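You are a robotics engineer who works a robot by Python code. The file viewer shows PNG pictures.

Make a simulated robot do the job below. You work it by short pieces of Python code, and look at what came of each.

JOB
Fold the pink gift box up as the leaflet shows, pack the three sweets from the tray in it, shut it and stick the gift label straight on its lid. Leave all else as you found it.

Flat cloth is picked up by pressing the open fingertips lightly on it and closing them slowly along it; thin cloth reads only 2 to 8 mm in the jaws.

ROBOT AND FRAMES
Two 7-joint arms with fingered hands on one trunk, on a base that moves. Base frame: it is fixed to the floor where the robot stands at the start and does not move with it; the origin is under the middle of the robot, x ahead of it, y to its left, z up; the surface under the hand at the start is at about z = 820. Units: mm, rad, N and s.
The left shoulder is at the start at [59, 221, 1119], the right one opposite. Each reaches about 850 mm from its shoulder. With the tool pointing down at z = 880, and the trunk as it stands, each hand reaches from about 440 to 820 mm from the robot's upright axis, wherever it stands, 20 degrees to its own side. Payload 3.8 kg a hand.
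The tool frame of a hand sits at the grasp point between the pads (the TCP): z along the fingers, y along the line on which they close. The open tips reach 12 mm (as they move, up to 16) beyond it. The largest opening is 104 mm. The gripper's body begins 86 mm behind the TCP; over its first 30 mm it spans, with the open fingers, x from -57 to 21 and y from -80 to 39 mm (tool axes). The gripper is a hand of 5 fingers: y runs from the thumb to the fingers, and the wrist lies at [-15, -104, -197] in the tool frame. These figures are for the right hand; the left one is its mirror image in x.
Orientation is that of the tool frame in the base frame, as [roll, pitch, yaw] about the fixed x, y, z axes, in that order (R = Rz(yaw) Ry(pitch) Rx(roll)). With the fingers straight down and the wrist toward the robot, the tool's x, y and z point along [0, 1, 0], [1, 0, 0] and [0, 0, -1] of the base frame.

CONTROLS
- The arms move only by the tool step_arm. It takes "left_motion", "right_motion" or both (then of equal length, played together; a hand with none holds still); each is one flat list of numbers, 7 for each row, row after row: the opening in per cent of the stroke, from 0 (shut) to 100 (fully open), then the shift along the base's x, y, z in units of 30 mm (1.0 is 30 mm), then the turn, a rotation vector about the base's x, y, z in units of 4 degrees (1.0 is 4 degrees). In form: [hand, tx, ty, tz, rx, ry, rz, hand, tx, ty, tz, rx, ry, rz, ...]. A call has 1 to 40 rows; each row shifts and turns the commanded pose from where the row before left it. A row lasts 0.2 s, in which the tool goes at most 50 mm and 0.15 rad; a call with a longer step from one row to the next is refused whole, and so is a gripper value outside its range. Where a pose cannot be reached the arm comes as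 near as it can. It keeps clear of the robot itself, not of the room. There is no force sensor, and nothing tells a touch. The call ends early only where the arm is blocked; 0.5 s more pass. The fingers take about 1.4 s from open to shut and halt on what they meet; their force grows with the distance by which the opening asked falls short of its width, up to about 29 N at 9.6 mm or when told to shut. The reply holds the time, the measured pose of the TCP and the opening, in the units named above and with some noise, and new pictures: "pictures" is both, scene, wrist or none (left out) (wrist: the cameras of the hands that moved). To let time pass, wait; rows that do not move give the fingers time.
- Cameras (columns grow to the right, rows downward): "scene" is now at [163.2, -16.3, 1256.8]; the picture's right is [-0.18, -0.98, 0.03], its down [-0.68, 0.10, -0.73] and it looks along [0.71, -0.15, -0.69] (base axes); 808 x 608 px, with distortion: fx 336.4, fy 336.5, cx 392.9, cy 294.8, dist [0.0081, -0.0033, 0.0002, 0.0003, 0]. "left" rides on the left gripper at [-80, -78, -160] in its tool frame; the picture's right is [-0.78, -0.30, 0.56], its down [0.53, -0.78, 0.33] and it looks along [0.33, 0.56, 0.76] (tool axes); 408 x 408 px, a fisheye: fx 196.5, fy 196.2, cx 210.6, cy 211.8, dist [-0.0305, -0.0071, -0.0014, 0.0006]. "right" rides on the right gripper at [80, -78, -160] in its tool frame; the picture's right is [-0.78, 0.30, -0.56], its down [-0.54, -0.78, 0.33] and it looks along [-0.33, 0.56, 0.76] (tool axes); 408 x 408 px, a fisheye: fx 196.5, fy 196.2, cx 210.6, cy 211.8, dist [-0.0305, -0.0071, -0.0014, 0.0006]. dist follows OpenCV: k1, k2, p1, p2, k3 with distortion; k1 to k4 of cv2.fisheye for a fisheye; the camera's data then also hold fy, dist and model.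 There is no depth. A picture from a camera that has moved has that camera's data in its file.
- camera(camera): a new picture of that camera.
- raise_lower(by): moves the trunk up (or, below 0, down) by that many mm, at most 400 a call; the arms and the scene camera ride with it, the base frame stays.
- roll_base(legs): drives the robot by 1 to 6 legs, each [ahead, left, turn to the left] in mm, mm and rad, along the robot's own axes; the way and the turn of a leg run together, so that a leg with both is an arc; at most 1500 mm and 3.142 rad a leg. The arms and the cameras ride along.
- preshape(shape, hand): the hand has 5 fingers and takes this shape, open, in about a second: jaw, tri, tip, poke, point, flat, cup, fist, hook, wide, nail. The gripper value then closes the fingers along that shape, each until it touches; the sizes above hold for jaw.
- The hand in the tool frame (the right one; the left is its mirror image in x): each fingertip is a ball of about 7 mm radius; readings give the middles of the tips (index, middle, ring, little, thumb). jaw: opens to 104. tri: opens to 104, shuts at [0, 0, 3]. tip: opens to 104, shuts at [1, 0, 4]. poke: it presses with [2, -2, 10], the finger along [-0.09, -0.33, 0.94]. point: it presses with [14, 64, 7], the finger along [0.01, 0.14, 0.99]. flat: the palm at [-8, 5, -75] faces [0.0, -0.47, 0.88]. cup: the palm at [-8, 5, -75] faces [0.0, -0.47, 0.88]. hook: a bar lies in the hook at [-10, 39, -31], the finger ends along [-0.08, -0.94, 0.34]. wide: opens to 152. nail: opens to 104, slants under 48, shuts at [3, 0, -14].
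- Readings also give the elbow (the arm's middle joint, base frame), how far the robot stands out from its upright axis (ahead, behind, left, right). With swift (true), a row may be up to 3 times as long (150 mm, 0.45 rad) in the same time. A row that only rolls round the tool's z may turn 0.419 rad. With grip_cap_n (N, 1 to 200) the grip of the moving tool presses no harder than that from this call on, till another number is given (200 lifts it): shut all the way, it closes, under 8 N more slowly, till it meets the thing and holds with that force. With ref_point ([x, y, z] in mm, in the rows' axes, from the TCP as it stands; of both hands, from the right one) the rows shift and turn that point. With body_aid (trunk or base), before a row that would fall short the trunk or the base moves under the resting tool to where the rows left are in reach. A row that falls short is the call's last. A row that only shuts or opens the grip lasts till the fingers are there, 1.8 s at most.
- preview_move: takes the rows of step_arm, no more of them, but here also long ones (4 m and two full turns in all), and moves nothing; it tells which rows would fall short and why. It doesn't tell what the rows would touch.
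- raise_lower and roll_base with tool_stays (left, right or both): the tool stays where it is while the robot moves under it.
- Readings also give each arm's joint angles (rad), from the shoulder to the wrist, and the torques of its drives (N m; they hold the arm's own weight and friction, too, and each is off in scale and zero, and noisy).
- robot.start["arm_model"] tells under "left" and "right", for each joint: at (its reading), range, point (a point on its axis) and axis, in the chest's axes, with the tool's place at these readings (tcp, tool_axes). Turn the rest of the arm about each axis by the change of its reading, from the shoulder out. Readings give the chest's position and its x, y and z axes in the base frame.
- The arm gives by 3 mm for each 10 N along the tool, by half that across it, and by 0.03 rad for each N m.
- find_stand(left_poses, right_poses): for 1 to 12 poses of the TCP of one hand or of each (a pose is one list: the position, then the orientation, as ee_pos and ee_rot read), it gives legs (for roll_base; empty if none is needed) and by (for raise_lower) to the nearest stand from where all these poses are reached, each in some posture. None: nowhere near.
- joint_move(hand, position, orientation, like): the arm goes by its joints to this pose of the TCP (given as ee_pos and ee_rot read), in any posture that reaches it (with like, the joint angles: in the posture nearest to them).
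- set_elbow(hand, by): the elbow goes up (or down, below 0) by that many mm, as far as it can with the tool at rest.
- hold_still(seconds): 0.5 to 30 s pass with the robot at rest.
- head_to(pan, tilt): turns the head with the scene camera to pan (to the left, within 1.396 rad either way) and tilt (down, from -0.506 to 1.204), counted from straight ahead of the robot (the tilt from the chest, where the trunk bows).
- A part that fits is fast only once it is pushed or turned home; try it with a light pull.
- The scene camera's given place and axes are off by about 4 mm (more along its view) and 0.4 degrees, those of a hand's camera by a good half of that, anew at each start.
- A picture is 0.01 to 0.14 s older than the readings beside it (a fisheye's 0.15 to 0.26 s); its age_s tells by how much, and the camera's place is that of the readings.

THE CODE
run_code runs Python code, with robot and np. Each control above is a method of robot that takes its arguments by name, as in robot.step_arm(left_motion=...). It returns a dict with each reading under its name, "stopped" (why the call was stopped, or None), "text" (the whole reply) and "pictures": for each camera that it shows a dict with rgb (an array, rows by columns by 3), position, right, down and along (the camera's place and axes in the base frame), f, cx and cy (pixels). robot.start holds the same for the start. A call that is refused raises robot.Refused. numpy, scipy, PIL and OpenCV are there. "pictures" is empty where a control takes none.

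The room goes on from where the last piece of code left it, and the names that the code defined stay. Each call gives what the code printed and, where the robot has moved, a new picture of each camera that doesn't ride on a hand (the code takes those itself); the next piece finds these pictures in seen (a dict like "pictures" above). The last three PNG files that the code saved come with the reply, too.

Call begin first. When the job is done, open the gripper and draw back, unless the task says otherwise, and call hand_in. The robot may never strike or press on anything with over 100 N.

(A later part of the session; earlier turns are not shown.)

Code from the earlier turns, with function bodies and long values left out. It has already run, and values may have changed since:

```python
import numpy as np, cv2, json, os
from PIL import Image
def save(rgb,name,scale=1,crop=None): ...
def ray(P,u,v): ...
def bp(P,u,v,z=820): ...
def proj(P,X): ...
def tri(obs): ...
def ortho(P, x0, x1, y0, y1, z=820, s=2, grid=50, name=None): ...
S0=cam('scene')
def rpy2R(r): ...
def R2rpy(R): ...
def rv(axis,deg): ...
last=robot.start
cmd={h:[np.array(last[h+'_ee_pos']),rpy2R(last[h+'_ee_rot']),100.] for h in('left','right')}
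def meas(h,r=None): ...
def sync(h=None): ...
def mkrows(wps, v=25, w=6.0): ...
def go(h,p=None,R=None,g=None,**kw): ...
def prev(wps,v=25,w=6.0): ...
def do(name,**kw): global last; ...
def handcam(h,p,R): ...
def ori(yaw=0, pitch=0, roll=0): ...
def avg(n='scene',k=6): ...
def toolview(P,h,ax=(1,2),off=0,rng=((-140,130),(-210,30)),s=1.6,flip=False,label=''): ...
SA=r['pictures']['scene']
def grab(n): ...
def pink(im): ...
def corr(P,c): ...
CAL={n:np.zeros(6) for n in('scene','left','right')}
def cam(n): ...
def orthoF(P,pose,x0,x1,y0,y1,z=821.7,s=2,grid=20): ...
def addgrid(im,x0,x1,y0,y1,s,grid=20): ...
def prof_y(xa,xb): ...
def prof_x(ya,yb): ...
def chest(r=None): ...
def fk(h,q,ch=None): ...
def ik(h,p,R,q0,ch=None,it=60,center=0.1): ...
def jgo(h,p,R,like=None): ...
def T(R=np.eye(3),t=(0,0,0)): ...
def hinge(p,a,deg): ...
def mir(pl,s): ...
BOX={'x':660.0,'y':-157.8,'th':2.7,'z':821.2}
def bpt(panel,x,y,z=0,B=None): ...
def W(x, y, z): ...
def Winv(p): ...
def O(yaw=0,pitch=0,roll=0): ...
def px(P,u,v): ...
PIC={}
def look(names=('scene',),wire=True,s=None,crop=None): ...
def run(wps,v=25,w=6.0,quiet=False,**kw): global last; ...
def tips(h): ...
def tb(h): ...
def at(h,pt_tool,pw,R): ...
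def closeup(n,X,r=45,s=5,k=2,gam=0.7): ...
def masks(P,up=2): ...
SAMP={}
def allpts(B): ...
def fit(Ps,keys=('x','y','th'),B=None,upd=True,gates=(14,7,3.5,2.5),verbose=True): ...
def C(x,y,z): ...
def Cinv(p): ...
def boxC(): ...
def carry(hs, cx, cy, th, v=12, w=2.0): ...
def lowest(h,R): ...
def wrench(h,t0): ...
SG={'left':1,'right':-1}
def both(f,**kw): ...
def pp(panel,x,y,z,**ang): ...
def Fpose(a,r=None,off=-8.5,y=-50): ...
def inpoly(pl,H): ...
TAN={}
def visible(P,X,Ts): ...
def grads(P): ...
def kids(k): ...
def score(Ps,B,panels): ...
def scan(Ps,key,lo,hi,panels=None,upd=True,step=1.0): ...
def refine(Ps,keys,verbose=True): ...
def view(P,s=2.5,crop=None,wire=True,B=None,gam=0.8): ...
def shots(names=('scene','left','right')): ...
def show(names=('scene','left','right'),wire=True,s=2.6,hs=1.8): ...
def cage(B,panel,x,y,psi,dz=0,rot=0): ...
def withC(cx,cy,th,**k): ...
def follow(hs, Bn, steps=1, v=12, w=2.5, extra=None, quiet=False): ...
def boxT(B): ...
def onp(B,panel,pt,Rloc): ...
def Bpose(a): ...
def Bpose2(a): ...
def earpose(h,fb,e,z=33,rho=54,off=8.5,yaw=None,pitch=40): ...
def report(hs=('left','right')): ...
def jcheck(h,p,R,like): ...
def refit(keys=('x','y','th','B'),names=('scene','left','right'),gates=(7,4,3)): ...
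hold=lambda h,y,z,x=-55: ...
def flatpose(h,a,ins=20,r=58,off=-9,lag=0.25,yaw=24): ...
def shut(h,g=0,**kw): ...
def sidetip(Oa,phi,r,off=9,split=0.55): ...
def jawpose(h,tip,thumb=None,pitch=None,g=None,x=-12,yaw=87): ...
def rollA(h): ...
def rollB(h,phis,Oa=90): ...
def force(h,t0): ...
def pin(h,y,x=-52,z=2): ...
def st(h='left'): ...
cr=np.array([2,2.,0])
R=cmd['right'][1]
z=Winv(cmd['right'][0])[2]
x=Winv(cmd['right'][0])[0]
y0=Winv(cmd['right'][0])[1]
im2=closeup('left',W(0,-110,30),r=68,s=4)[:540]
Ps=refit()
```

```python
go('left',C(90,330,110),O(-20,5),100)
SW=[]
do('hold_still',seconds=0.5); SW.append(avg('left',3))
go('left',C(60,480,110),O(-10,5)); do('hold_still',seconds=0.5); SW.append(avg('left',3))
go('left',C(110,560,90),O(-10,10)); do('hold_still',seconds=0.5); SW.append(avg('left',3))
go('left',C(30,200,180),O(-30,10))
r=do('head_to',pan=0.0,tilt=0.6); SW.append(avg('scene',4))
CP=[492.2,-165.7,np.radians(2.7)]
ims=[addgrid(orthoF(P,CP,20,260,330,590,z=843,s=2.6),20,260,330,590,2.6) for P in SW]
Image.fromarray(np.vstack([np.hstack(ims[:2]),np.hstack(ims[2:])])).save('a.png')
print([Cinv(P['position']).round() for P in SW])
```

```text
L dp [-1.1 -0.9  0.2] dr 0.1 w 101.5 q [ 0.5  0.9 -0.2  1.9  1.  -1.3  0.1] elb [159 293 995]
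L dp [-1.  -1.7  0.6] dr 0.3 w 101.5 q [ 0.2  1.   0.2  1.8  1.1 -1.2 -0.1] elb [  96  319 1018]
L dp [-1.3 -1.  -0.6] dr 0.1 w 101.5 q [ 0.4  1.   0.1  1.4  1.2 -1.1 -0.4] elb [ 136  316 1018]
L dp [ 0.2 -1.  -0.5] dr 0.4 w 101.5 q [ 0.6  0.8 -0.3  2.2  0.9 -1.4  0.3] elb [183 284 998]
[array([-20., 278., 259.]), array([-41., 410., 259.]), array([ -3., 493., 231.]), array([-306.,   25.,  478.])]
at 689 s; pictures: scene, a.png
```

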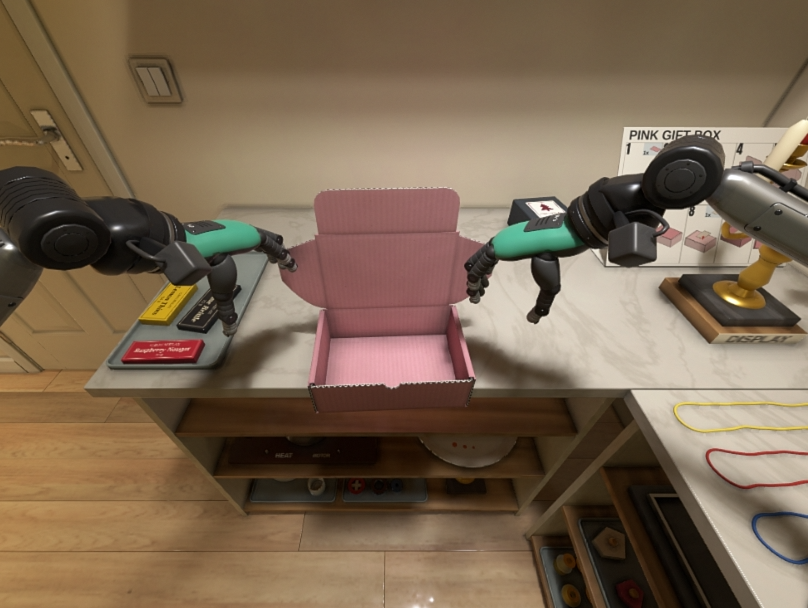

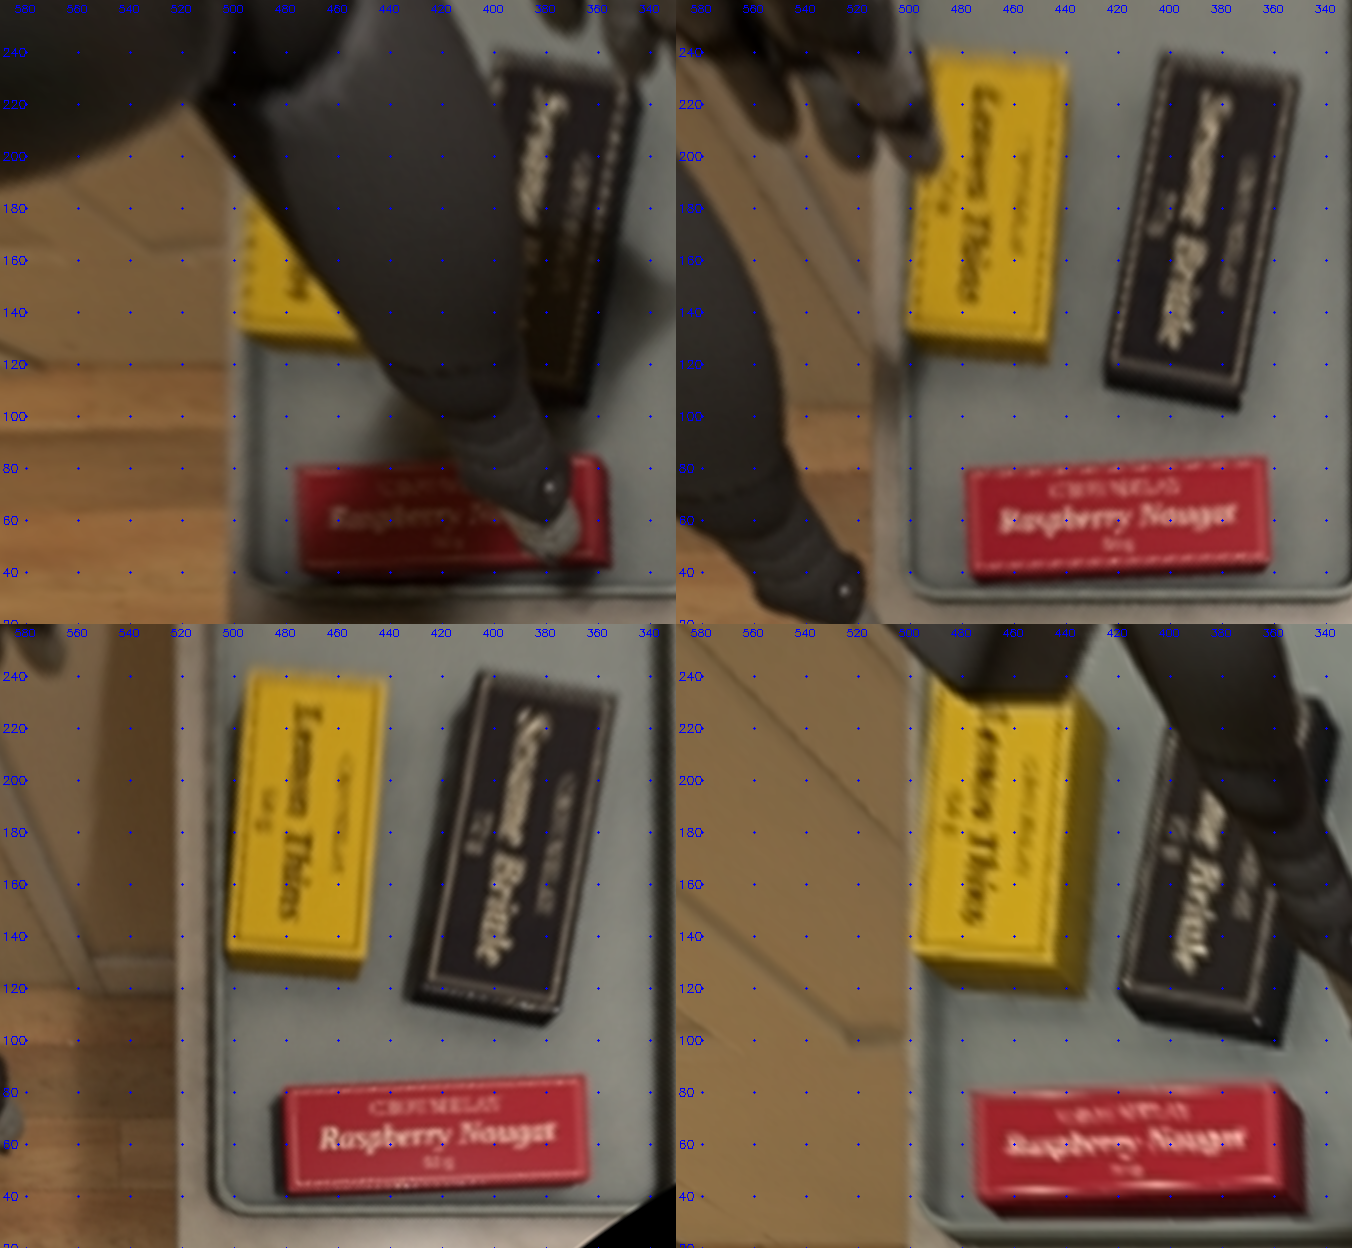

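```python
Ps=refit(names=('scene','right'))
both(lambda h:(W(-20,SG[h]*112.2,125),O(-SG[h]*90,0),35))
both(lambda h:(W(-20,SG[h]*112.2,45),O(-SG[h]*90,0),35),v=15)
for g in (24,14): both(lambda h:(None,None,g),quiet=True)
both(lambda h:(None,None,3),quiet=True,grip_cap_n=6); do('hold_still',seconds=0.8); st('left'); st('right')
Ps=refit()
follow(['left','right'],withC(90,30,0),2,v=10)
for g in (18,35): both(lambda h:(None,None,g),quiet=True)
both(lambda h:(cmd[h][0]+[-10,0,85],None,None),v=15)
both(lambda h:(W(-50,SG[h]*190,160),O(-SG[h]*45,10),60))
r=do('roll_base',legs=[[50,0,0]],tool_stays='both'); sync()
Ps=refit(gates=(10,5,3)); scan(Ps,'F',75,100,panels=['F'])
Sx=corr(S0,CAL['scene']); Sy=corr(SA,CAL['scene'])
print('white candle tip',tri([(Sx,742,64),(Sy,367/1.3,143/1.3)]))
show(('scene',),s=2.2)
```

```text
fit {'x': '529.9±0.5', 'y': '-134.9±0.2', 'th': '5.2±0.1', 'B': '88.8±0.2'} n [175, 183] rms 1.04
C (array([39.1, 29. ]), 2.5)
L dp [-1.6 -1.2  0.8] dr 0.3 w 36.3 q [ 0.9  0.6 -0.6  1.8  1.5 -1.6 -0.7] elb [ 252  236 1001]
R dp [-3.   1.2  0.8] dr 0.2 w 37.9 q [ 1.2  0.8 -1.   1.7  1.8 -1.4 -0.8] elb [ 305 -565 1075]
L dp [-0.2 -0.1 -1.3] dr 0.3 w 36.3 q [ 0.7  0.6 -0.6  1.8  1.4 -1.5 -0.8] elb [226 233 977]
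R dp [-2.7  1.9  0.3] dr 0.2 w 37.9 q [ 1.1  0.8 -1.1  1.7  1.7 -1.2 -0.9] elb [ 290 -561 1046]
w 7.6 [[-26.3, 103.2, 40.2], [-9.5, 102.4, 41.3], [-20.7, 123.8, 41.6]] dp [-0.4  0.3 -1. ]
w 8.6 [[-28.5, -102.1, 43.1], [-11.3, -100.9, 44.2], [-22.1, -123.7, 45.0]] dp [-2.7  1.   2.1]
fit {'x': '530.4±0.4', 'y': '-133.1±0.4', 'th': '4.6±0.1', 'B': '89.1±0.1'} n [99, 38, 128] rms 1.17
C (array([39.7, 30.8]), 1.9)
L dp [-1.1 -1.7 -1. ] dr 0.3 w 7.6 q [ 0.9  0.5 -0.6  1.5  1.4 -1.5 -1. ] elb [264 204 987]
R dp [-3.   0.5  3.2] dr 0.3 w 7.3 q [ 1.2  0.7 -1.1  1.5  1.7 -1.3 -1. ] elb [ 314 -535 1052]
L dp [-0.4 -0.9 -0.7] dr 0.4 w 33.3 q [ 1.   0.5 -0.6  1.6  1.4 -1.6 -0.8] elb [ 280  211 1015]
R dp [-3.   1.2  1.4] dr 0.3 w 36.2 q [ 1.3  0.7 -1.   1.6  1.7 -1.4 -0.9] elb [ 318 -547 1080]
L dp [-0.2 -1.4  1.3] dr 0.4 w 63.0 q [ 0.6  0.9 -0.2  2.1  1.3 -1.3 -0.2] elb [172 291 999]
R dp [-1.7  1.5  1.5] dr 0.3 w 60.6 q [ 1.1  1.3 -0.9  2.1  1.5 -0.9 -0.1] elb [ 206 -646 1115]
fit {'x': '576.6±0.2', 'y': '-132.4±0.2', 'th': '2.9±0.1', 'B': '88.2±0.1'} n [284, 177, 204] rms 0.82
C (array([85.9, 29.3]), 0.2)
F [(87.0, 133.1), (76.0, 47.7)]
white candle tip (array([ 693.26220371, -674.0423817 , 1174.50075508]), [np.float64(1.1), np.float64(1.1)])
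at 707 s; pictures: scene, a.png
```

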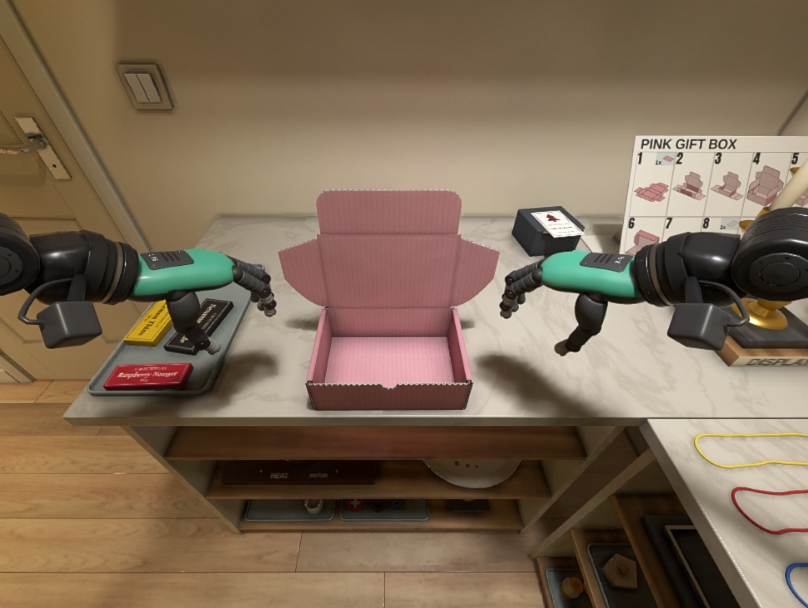

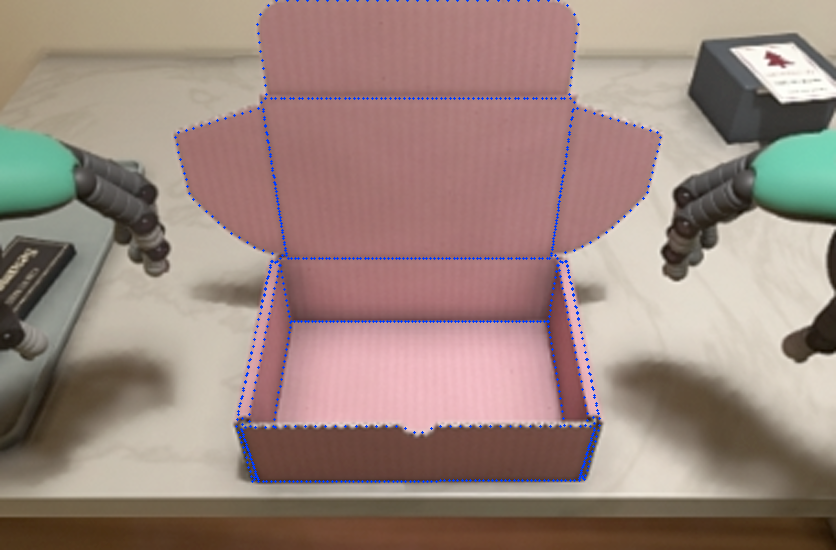

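```python
do('preshape',shape='point',hand='right'); cmd['right'][2]=100
PT={'right':np.array([12.8,58.6,3.4]),'left':np.array([-12.8,58.6,3.4])}
def wingpose(h,e,lid,rho=52,hh=68,off=8.5,yaw=80,pitch=38,Bw=None):
    s=SG[h]; n='wL' if s>0 else 'wR'
    p=pp(n,146+hh,s*(104+rho),-off,**{n:e,'lid':lid,'B':Bw or BOX['B']})
    R=O(-s*yaw,pitch); return (at(h,PT[h],p,R),R,None)
run({'left':[(W(-50,70,140),O(-20,4),80),hold('left',25,115,-52)[:2]+(100,)],'right':[wingpose('right',-5,0,rho=90,off=-60)]*2})
pin('left',25)
run({'right':[wingpose('right',-5,0,rho=85,off=12),wingpose('right',-5,0,rho=52,off=12)]},v=12); print(last['right_fingertips'][0])
run({'right':[wingpose('right',e,l) for e,l in [(0,0),(6,5),(14,11),(22,15),(30,15),(40,14),(50,12),(60,10)]]},v=8)
BOX.update(wR=60,lid=10,B=90)
Ps=refit(keys=('x','y','th','B','lid','wR'),gates=(14,7,4,3)); show(s=2.2)
```

```text
L dp [-1.3 -1.5  1.7] dr 0.3 w 96.5 q [ 0.8  0.4 -0.9  2.2  0.2 -1.9  1. ] elb [306 156 953]
R dp [ 1.  -0.2 -0.5] dr 0.1 w 95.7 q [ 0.9  1.  -0.8  1.3  2.5 -1.3 -1.6] elb [ 284 -610 1052]
pin [11.4 11.6] free err [-0.9 -1.7  0.4] dp [ 0.4 -0.2  6.1] F [-1.8 -0.   9.3]
R dp [-0.1  0.5  0.5] dr 0.2 w 95.7 q [ 1.1  0.7 -0.8  1.   2.4 -1.3 -1.5] elb [ 351 -549 1045]
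[13.9, 62.6, 0.6]
R dp [-0.1 -0.3 -0.1] dr 0.3 w 95.7 q [ 0.9  1.  -0.8  1.4  2.4 -1.1 -1.5] elb [ 287 -602 1040]
fit {'x': '574.9±0.3', 'y': '-133.6±0.2', 'th': '1.8±0.1', 'B': '88.3±0.7', 'lid': '13.9±1.0', 'wR': '59.2±1.1'} n [189, 57, 162] rms 1.03
C (array([84.1, 28.2]), -0.9)
at 723 s; pictures: scene, a.png, b.png
```

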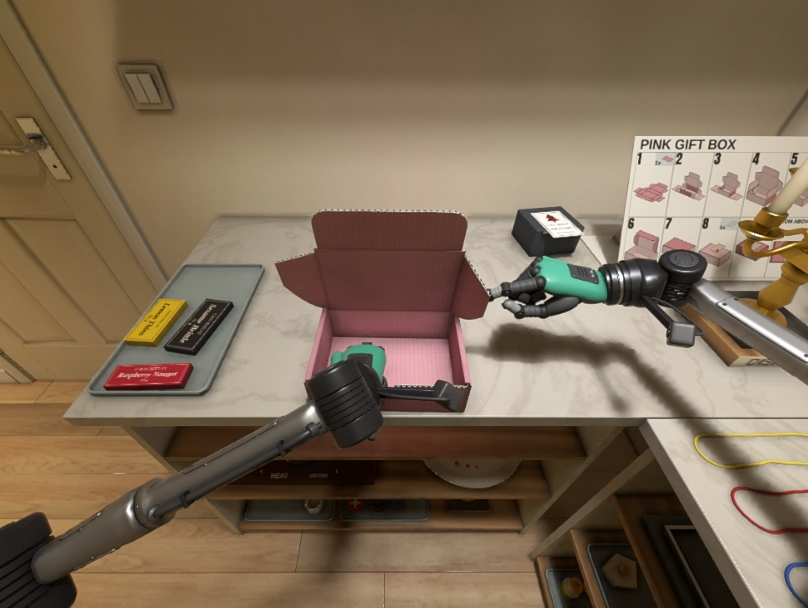

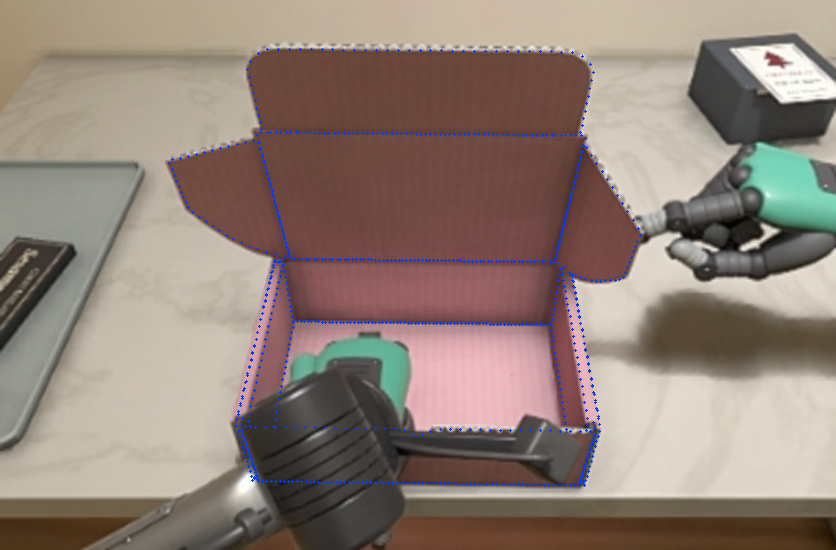

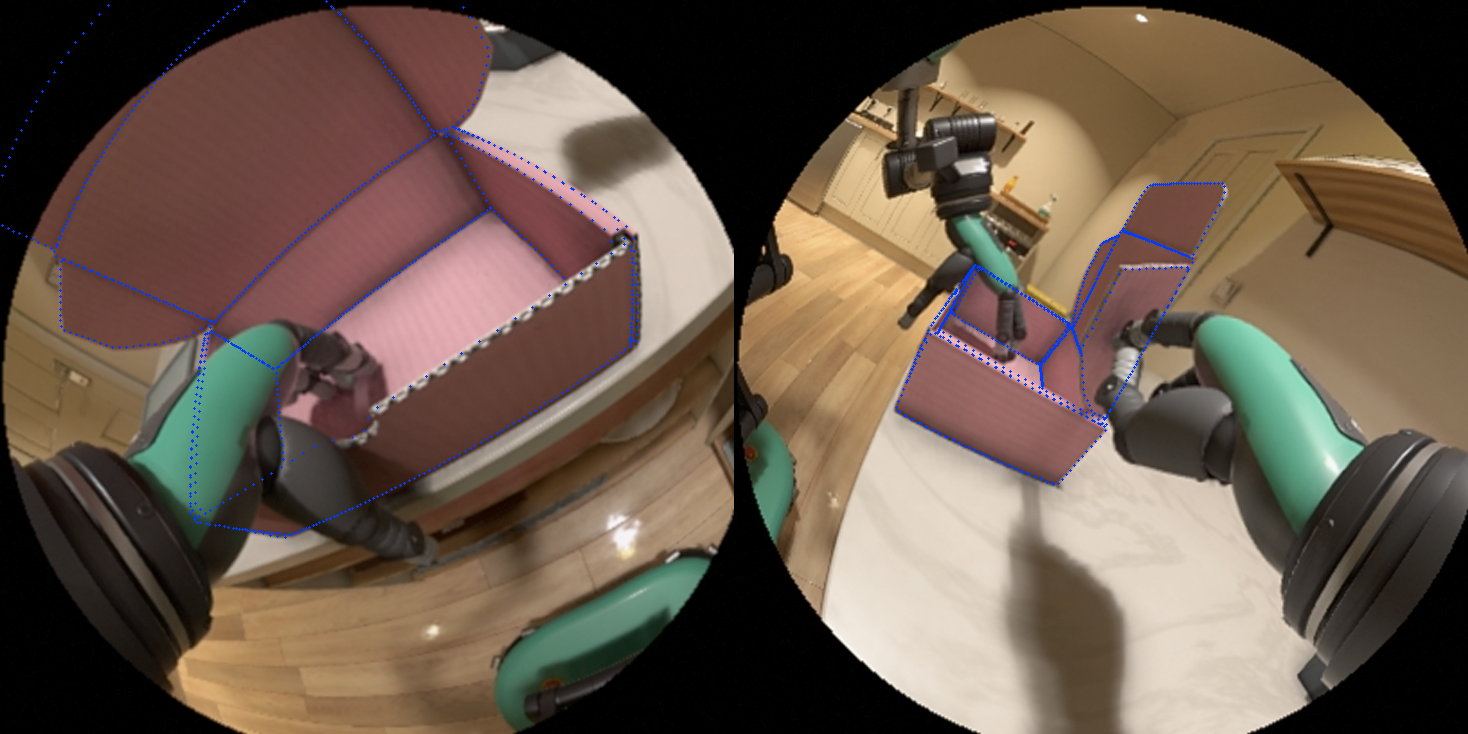

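```python
def inpanel(h,n): return (np.linalg.inv(boxT(BOX)[n])@np.r_[tips(h)[0],1])[:3].round(1)
PT={'right':np.array([13.9,62.6,0.6]),'left':np.array([-13.9,62.6,0.6])}
KW=('x','y','th','B','lid')
print(inpanel('right','wR'))
run({'right':[wingpose('right',e,l,rho=50) for e,l in [(68,12),(77,10),(86,8),(95,5)]]},v=8); BOX.update(wR=95,lid=6)
Ps=refit(keys=KW+('wR',),gates=(14,7,4,3)); print(inpanel('right','wR'))
l0=BOX['lid']
run({'right':[wingpose('right',e,l0+l,rho=50,yaw=74) for e,l in [(103,-2),(111,-5),(118,-8),(124,-10)]]},v=8); BOX.update(wR=124,lid=l0-9)
do('hold_still',seconds=0.7)
Ps=refit(keys=KW,gates=(14,7,4,3)); scan(Ps,'wR',100,140); print(inpanel('right','wR')); im1=view(PIC['scene'],s=1.8)
l0=BOX['lid']
run({'right':[wingpose('right',e,l0+l,rho=50,yaw=76) for e,l in [(112,2),(98,4),(85,4),(65,4)]]},v=10); BOX.update(wR=92,lid=l0+3)
Ps=refit(keys=KW,gates=(14,7,4,3)); scan(Ps,'wR',70,110); show(('right',)); Image.fromarray(np.hstack([im1,view(PIC['scene'],s=1.8)])).save('a.png')
```

```text
[ 219.3 -148.3  -10.6]
R dp [-0.2 -0.2  0.5] dr 0.2 w 95.7 q [ 0.8  1.  -0.8  1.5  2.4 -1.  -1.5] elb [ 285 -604 1036]
fit {'x': '574.4±0.2', 'y': '-132.8±0.2', 'th': '1.6±0.1', 'B': '91.4±0.5', 'lid': '3.8±0.7', 'wR': '108.1±9.0'} n [231, 86, 245] rms 0.94
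C (array([83.6, 29. ]), -1.1)
[ 214.4 -142.9  -18.7]
R dp [ 0.6  1.1 -0.3] dr 0.2 w 0.0 q [ 0.8  1.  -0.8  1.6  2.4 -0.8 -1.4] elb [ 277 -605 1039]
fit {'x': '577.2±0.2', 'y': '-132.7±0.2', 'th': '2.7±0.1', 'B': '92.0±0.4', 'lid': '-4.7±0.6'} n [245, 115, 213] rms 0.95
C (array([86.5, 28.9]), 0.0)
wR [(128.0, 70.7), (123.0, 69.6), (102.0, 61.7)]
[ 217.5 -154.   -12.9]
R dp [ 0.9  1.9 -0.6] dr 0.2 w 95.9 q [ 0.8  1.  -0.8  1.5  2.5 -1.  -1.5] elb [ 276 -612 1044]
fit {'x': '577.1±0.2', 'y': '-132.3±0.2', 'th': '2.8±0.1', 'B': '90.9±0.5', 'lid': '-2.1±0.7'} n [241, 112, 310] rms 1.07
C (array([86.4, 29.3]), 0.1)
wR [(103.0, 66.1), (107.0, 65.7), (96.0, 64.2)]
at 738 s; pictures: scene, b.png, a.png
```

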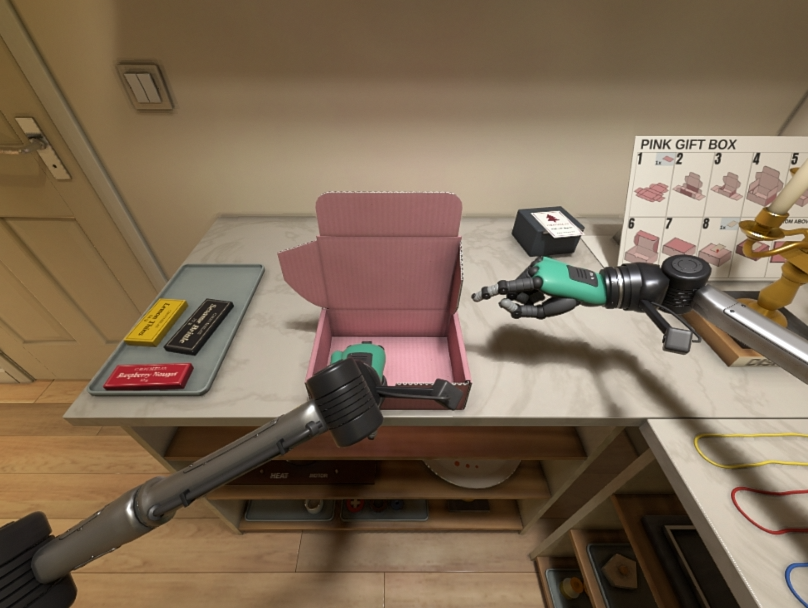

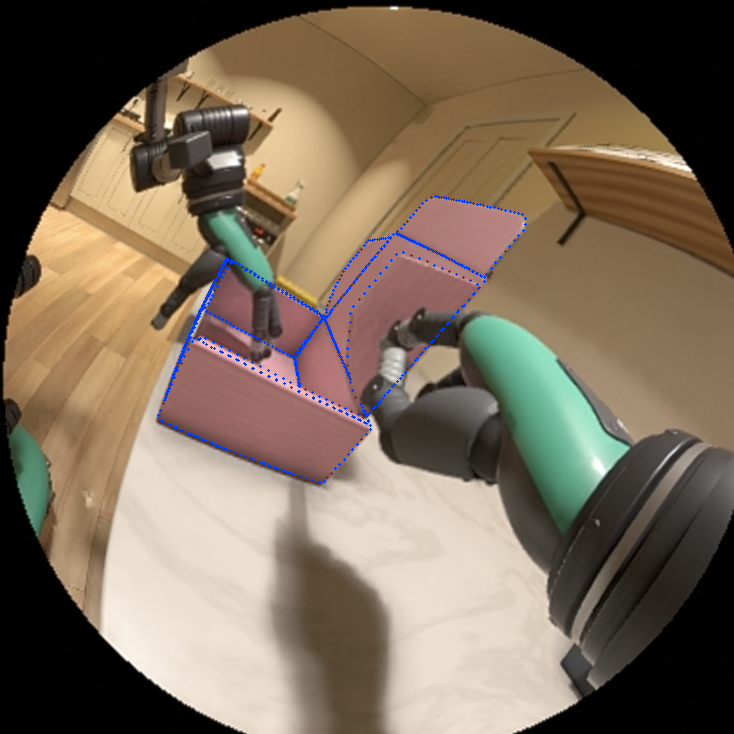

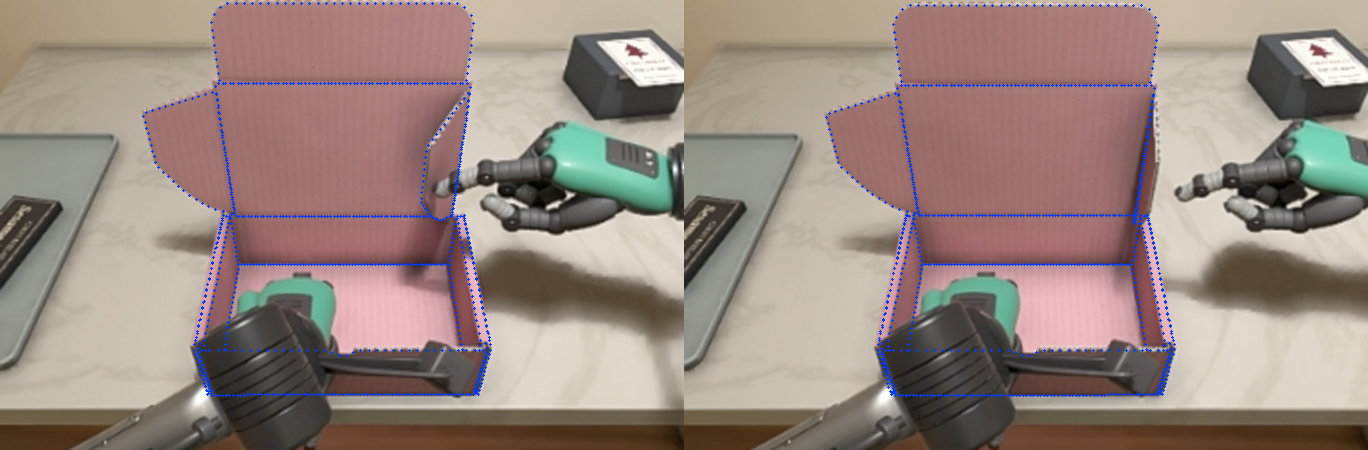

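```python
def wscan(P,n,lo,hi):
    # score only the wing's free outer edges
    global SAMP,TAN
    S_,T_=SAMP[n],TAN[n]; m=np.abs(S_[:,1])>135; SAMP[n],TAN[n]=S_[m],T_[m]
    try: scan([P],n,lo,hi)
    finally: SAMP[n],TAN[n]=S_,T_
wscan(PIC['scene'],'wR',80,115)
run({'right':[(cmd['right'][0]+W(-90,-40,0)-W(0,0,0),O(45,20),None)],'left':[hold('left',25,115,-60)]},v=15)
run({'left':[(W(-70,190,160),O(-45,15),None)]})
do('preshape',shape='point',hand='left'); cmd['left'][2]=100
do('preshape',shape='jaw',hand='right'); cmd['right'][2]=100
run({'right':[(W(-75,-110,150),O(20,4),100),hold('right',-20,115,-58)],'left':[wingpose('left',-5,0,rho=95,off=-60)]*2})
Ps=refit(keys=KW); wscan(PIC['scene'],'wR',80,115)
pin('right',-20); l0=BOX['lid']
run({'left':[wingpose('left',-5,l0,rho=85,off=12),wingpose('left',-5,l0,rho=52,off=12)]},v=12); print(last['left_fingertips'][0])
BOX['B']=90.5
run({'left':[wingpose('left',e,l) for e,l in [(0,0),(6,4),(14,10),(22,14),(30,15),(40,14),(50,13),(60,11)]]},v=8)
BOX.update(wL=60,lid=11)
Ps=refit(keys=KW+('wL',),gates=(14,7,4,3)); print(inpanel('left','wL')); show(('scene',),s=2.2)
```

```text
wR [(96.0, 16.2), (108.0, 13.9), (102.0, 12.9)]
R dp [2.9 2.5 0.6] dr 0.1 w 95.9 q [ 0.7  1.7 -0.9  2.3  1.8 -0.3 -0.5] elb [ 169 -664 1172]
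L dp [-1.   0.   1.8] dr 0.3 w 95.7 q [ 0.8  0.4 -0.9  2.2  0.2 -1.9  1. ] elb [303 159 949]
L dp [-1.8 -1.5 -0.1] dr 0.2 w 95.7 q [ 0.   1.2  0.2  2.4  1.4 -0.9 -0.1] elb [ 129  344 1062]
R dp [1.5 2.4 0.9] dr 0.5 w 97.9 q [ 1.1  0.5 -1.1  2.2  0.4 -1.8  1.2] elb [ 374 -481 1003]
L dp [-1.1 -0.5  0.9] dr 0.1 w 95.8 q [ 0.6  0.8 -0.2  1.3  2.1 -1.5 -1.4] elb [232 270 979]
fit {'x': '578.4±0.3', 'y': '-130.0±0.2', 'th': '2.5±0.1', 'B': '90.9±0.6', 'lid': '-1.6±0.8'} n [164, 207, 138] rms 0.95
C (array([87.8, 31.6]), -0.2)
wR [(95.0, 1.2), (104.0, -0.2)]
pin [7.5 8.9] free err [0.9 2.7 0.5] dp [0.3 2.4 2.9] F [0.5 0.1 7.3]
L dp [-0.9  0.6  0.9] dr 0.2 w 95.8 q [ 0.9  0.6 -0.3  1.   2.  -1.5 -1.4] elb [ 311  226 1002]
[-14.4, 62.0, 0.5]
L dp [-1.1 -0.3  0.9] dr 0.4 w 0.0 q [ 0.6  0.7 -0.2  1.4  2.  -1.4 -1.3] elb [235 254 966]
fit {'x': '577.8±0.3', 'y': '-129.0±0.2', 'th': '3.4±0.1', 'B': '89.6±1.0', 'lid': '15.0±1.6', 'wL': '59.5±0.8'} n [121, 53, 70] rms 1.14
C (array([87.3, 32.6]), 0.7)
[215.5 151.9  -9.2]
at 764 s; pictures: scene, a.png
```

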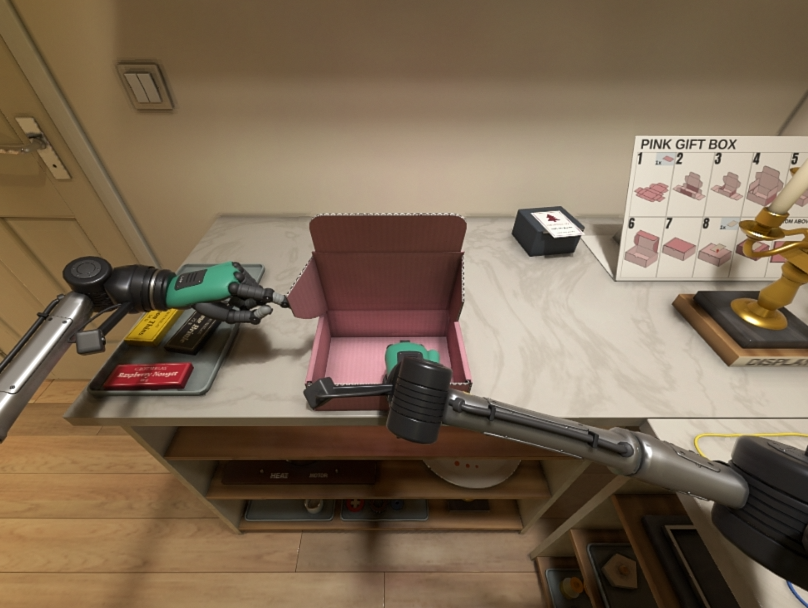

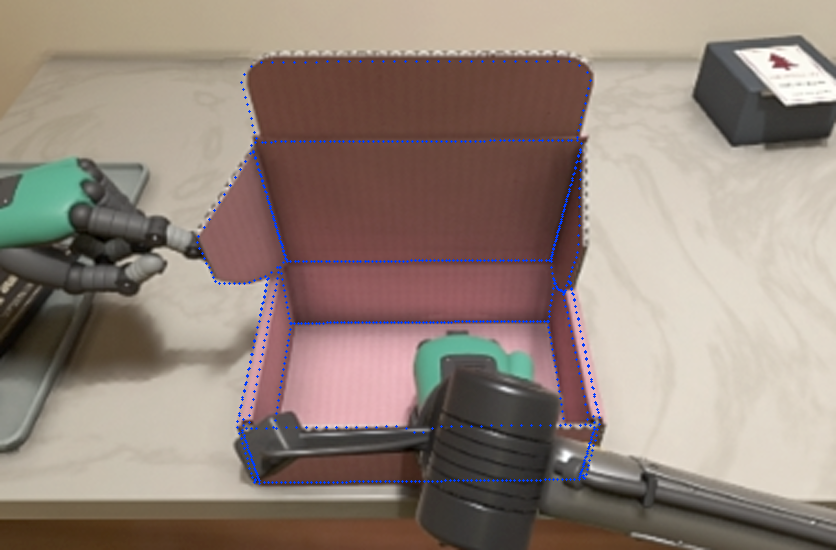

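```python
BOX['B']=91
run({'left':[wingpose('left',e,l,rho=50) for e,l in [(68,12),(77,10),(86,7),(95,4)]]},v=8); BOX.update(wL=95,lid=4)
Ps=refit(keys=KW,gates=(14,7,4,3)); print(inpanel('left','wL'))
l0=BOX['lid']
run({'left':[wingpose('left',e,l0+l,rho=50,yaw=74) for e,l in [(103,-2),(111,-5),(118,-8),(125,-10)]]},v=8); BOX.update(wL=125,lid=l0-9)
do('hold_still',seconds=0.7)
Ps=refit(keys=KW,gates=(14,7,4,3)); wscan(PIC['scene'],'wL',105,140); print(inpanel('left','wL')); im1=view(PIC['scene'],s=1.8)
l0=BOX['lid']
run({'left':[wingpose('left',e,l0+l,rho=50,yaw=76) for e,l in [(112,2),(98,4),(85,4),(65,4)]]},v=10); BOX.update(wL=94,lid=l0+3)
Ps=refit(keys=KW,gates=(14,7,4,3)); wscan(PIC['scene'],'wL',80,110); wscan(PIC['scene'],'wR',80,110); Image.fromarray(np.hstack([im1,view(PIC['scene'],s=1.8)])).save('a.png'); show(('right','left'))
```

```text
L dp [-0.2 -0.7 -0.7] dr 0.3 w 95.9 q [ 0.5  0.7 -0.2  1.5  2.  -1.3 -1.3] elb [233 250 959]
fit {'x': '578.4±0.3', 'y': '-129.7±0.2', 'th': '3.4±0.1', 'B': '92.3±1.1', 'lid': '2.8±1.5'} n [176, 109, 58] rms 1.22
C (array([87.8, 31.9]), 0.7)
[214.4 152.4  -9.5]
L dp [-1.1 -1.  -0.7] dr 0.4 w 0.1 q [ 0.5  0.7 -0.3  1.6  1.9 -1.1 -1.1] elb [228 251 955]
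fit {'x': '580.9±0.3', 'y': '-130.2±0.2', 'th': '1.4±0.1', 'B': '90.8±1.2', 'lid': '-1.6±1.7'} n [208, 50, 67] rms 1.11
C (array([90.3, 31.3]), -1.3)
wL [(122.0, 15.9), (126.0, 15.3), (139.0, 5.0)]
[216.3 157.4  -9. ]
L dp [-1.  -1.7  1.2] dr 0.2 w 0.1 q [ 0.6  0.7 -0.2  1.5  2.  -1.3 -1.3] elb [238 250 967]
fit {'x': '580.6±0.2', 'y': '-130.4±0.2', 'th': '2.1±0.1', 'B': '95.0±1.7', 'lid': '-6.6±2.4'} n [200, 118, 63] rms 1.08
C (array([89.9, 31.1]), -0.6)
wL [(87.0, 15.6), (106.0, 10.8)]
wR [(94.0, 16.7), (106.0, 14.2)]
at 773 s; pictures: scene, a.png, b.png
```

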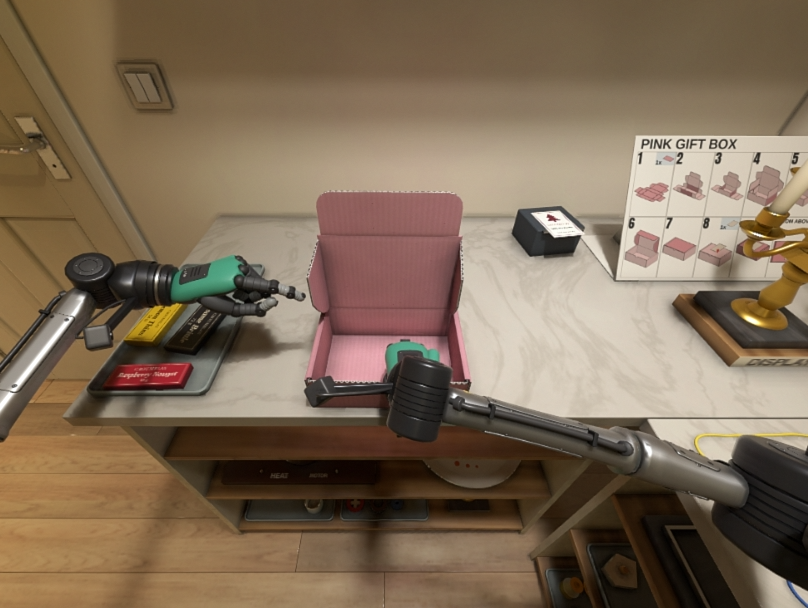

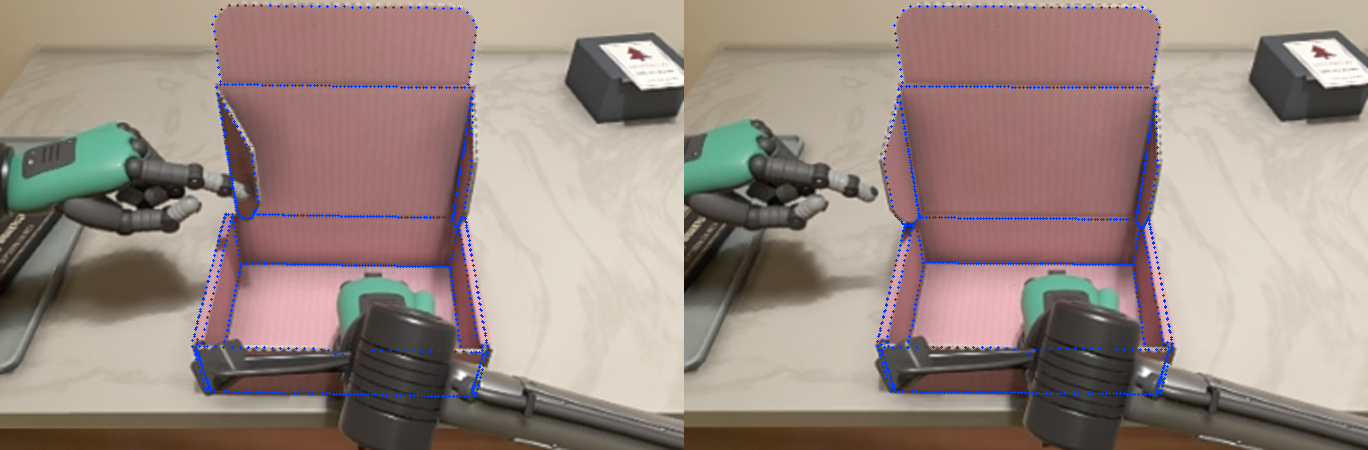

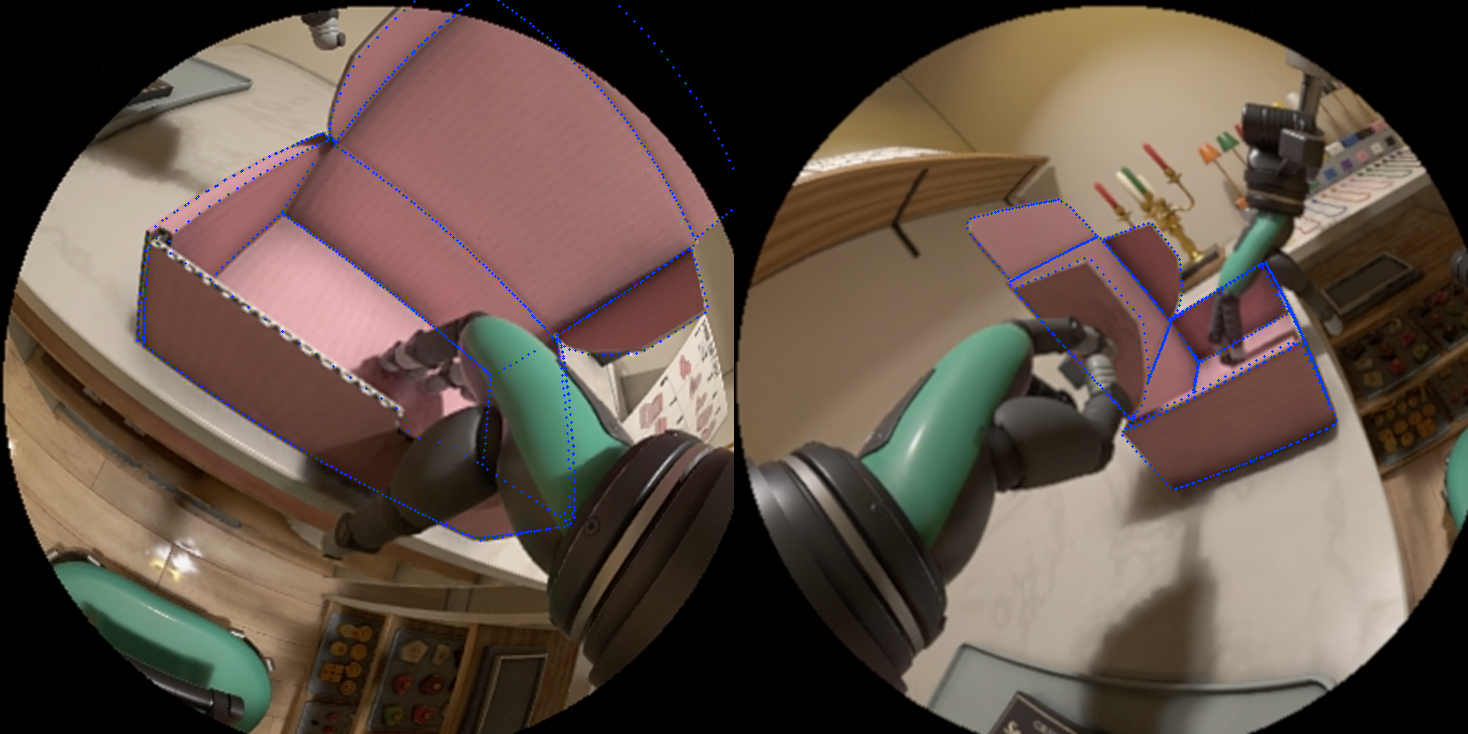

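```python
BOX.update(B=90.5,lid=-1); KL=('x','y','th','lid')
Ps=refit(keys=KL); l0=BOX['lid']
run({'left':[wingpose('left',e,l0+l,rho=48,yaw=73) for e,l in [(80,0),(95,0),(108,-1),(118,-3),(126,-4),(133,-6)]]},v=8); BOX.update(wL=131,lid=l0-5)
do('hold_still',seconds=1)
Ps=refit(keys=KL,gates=(14,7,4,3)); wscan(PIC['scene'],'wL',115,145); print(inpanel('left','wL'))
l0=BOX['lid']
run({'left':[wingpose('left',e,l0+l,rho=50,yaw=76) for e,l in [(118,2),(102,3),(85,3),(65,3)]]},v=10); BOX.update(wL=94,lid=l0+3)
run({'left':[(cmd['left'][0]+W(-90,50,0)-W(0,0,0),O(-50,25),None)],'right':[hold('right',-20,115,-62)]},v=15)
run({'right':[(W(-75,-190,160),O(40,10),60)]})
Ps=refit(keys=KL,gates=(14,7,4,3)); wscan(PIC['scene'],'wL',80,110); wscan(PIC['scene'],'wR',80,110)
fit(Ps,keys=KW+('wL','wR','F'),gates=(3,2.5),upd=False)
show(s=3)
```

```text
fit {'x': '580.4±0.2', 'y': '-130.2±0.2', 'th': '2.2±0.1', 'lid': '-0.2±0.1'} n [222, 116, 80] rms 1.12
C (array([89.8, 31.3]), -0.5)
L dp [-2.9 -0.3  0.9] dr 0.4 w 96.0 q [ 0.6  0.7 -0.3  1.6  1.9 -1.1 -1.2] elb [240 242 958]
fit {'x': '580.7±0.2', 'y': '-130.8±0.2', 'th': '1.9±0.1', 'lid': '-4.4±0.2'} n [238, 107, 72] rms 1.11
C (array([90. , 30.7]), -0.8)
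wL [(133.0, 15.5), (138.0, 14.1), (115.0, 1.9)]
[218.5 154.   -8.9]
L dp [-2.6 -1.1  0.1] dr 0.2 w 0.0 q [ 0.6  0.7 -0.2  1.5  2.  -1.3 -1.3] elb [240 254 967]
L dp [-2.  -1.8  0.2] dr 0.4 w 0.0 q [-0.2  1.   0.3  2.1  1.7 -0.8 -0.7] elb [  89  322 1017]
R dp [-0.4  2.8  2. ] dr 0.4 w 102.8 q [ 1.   0.5 -1.1  2.2  0.4 -1.8  1.3] elb [ 371 -474 1004]
R dp [-0.4  2.8  0.6] dr 0.3 w 69.0 q [ 0.8  1.5 -0.7  2.4  1.4 -0.8  0.2] elb [ 197 -664 1146]
fit {'x': '580.2±0.2', 'y': '-131.2±0.2', 'th': '1.7±0.1', 'lid': '-1.3±0.1'} n [266, 127, 217] rms 0.71
C (array([89.5, 30.4]), -1.0)
wL [(96.0, 16.8), (105.0, 12.0), (110.0, 7.1)]
wR [(95.0, 15.3), (107.0, 13.9)]
fit {'x': '580.0±0.2', 'y': '-131.1±0.2', 'th': '1.7±0.1', 'B': '91.8±0.7', 'lid': '-3.1±1.0', 'wL': '95.9±0.5', 'wR': '94.0±0.6', 'F': '89.5±1.2'} n [263, 127, 217] rms 0.64
at 784 s; pictures: scene, a.png, b.png
```

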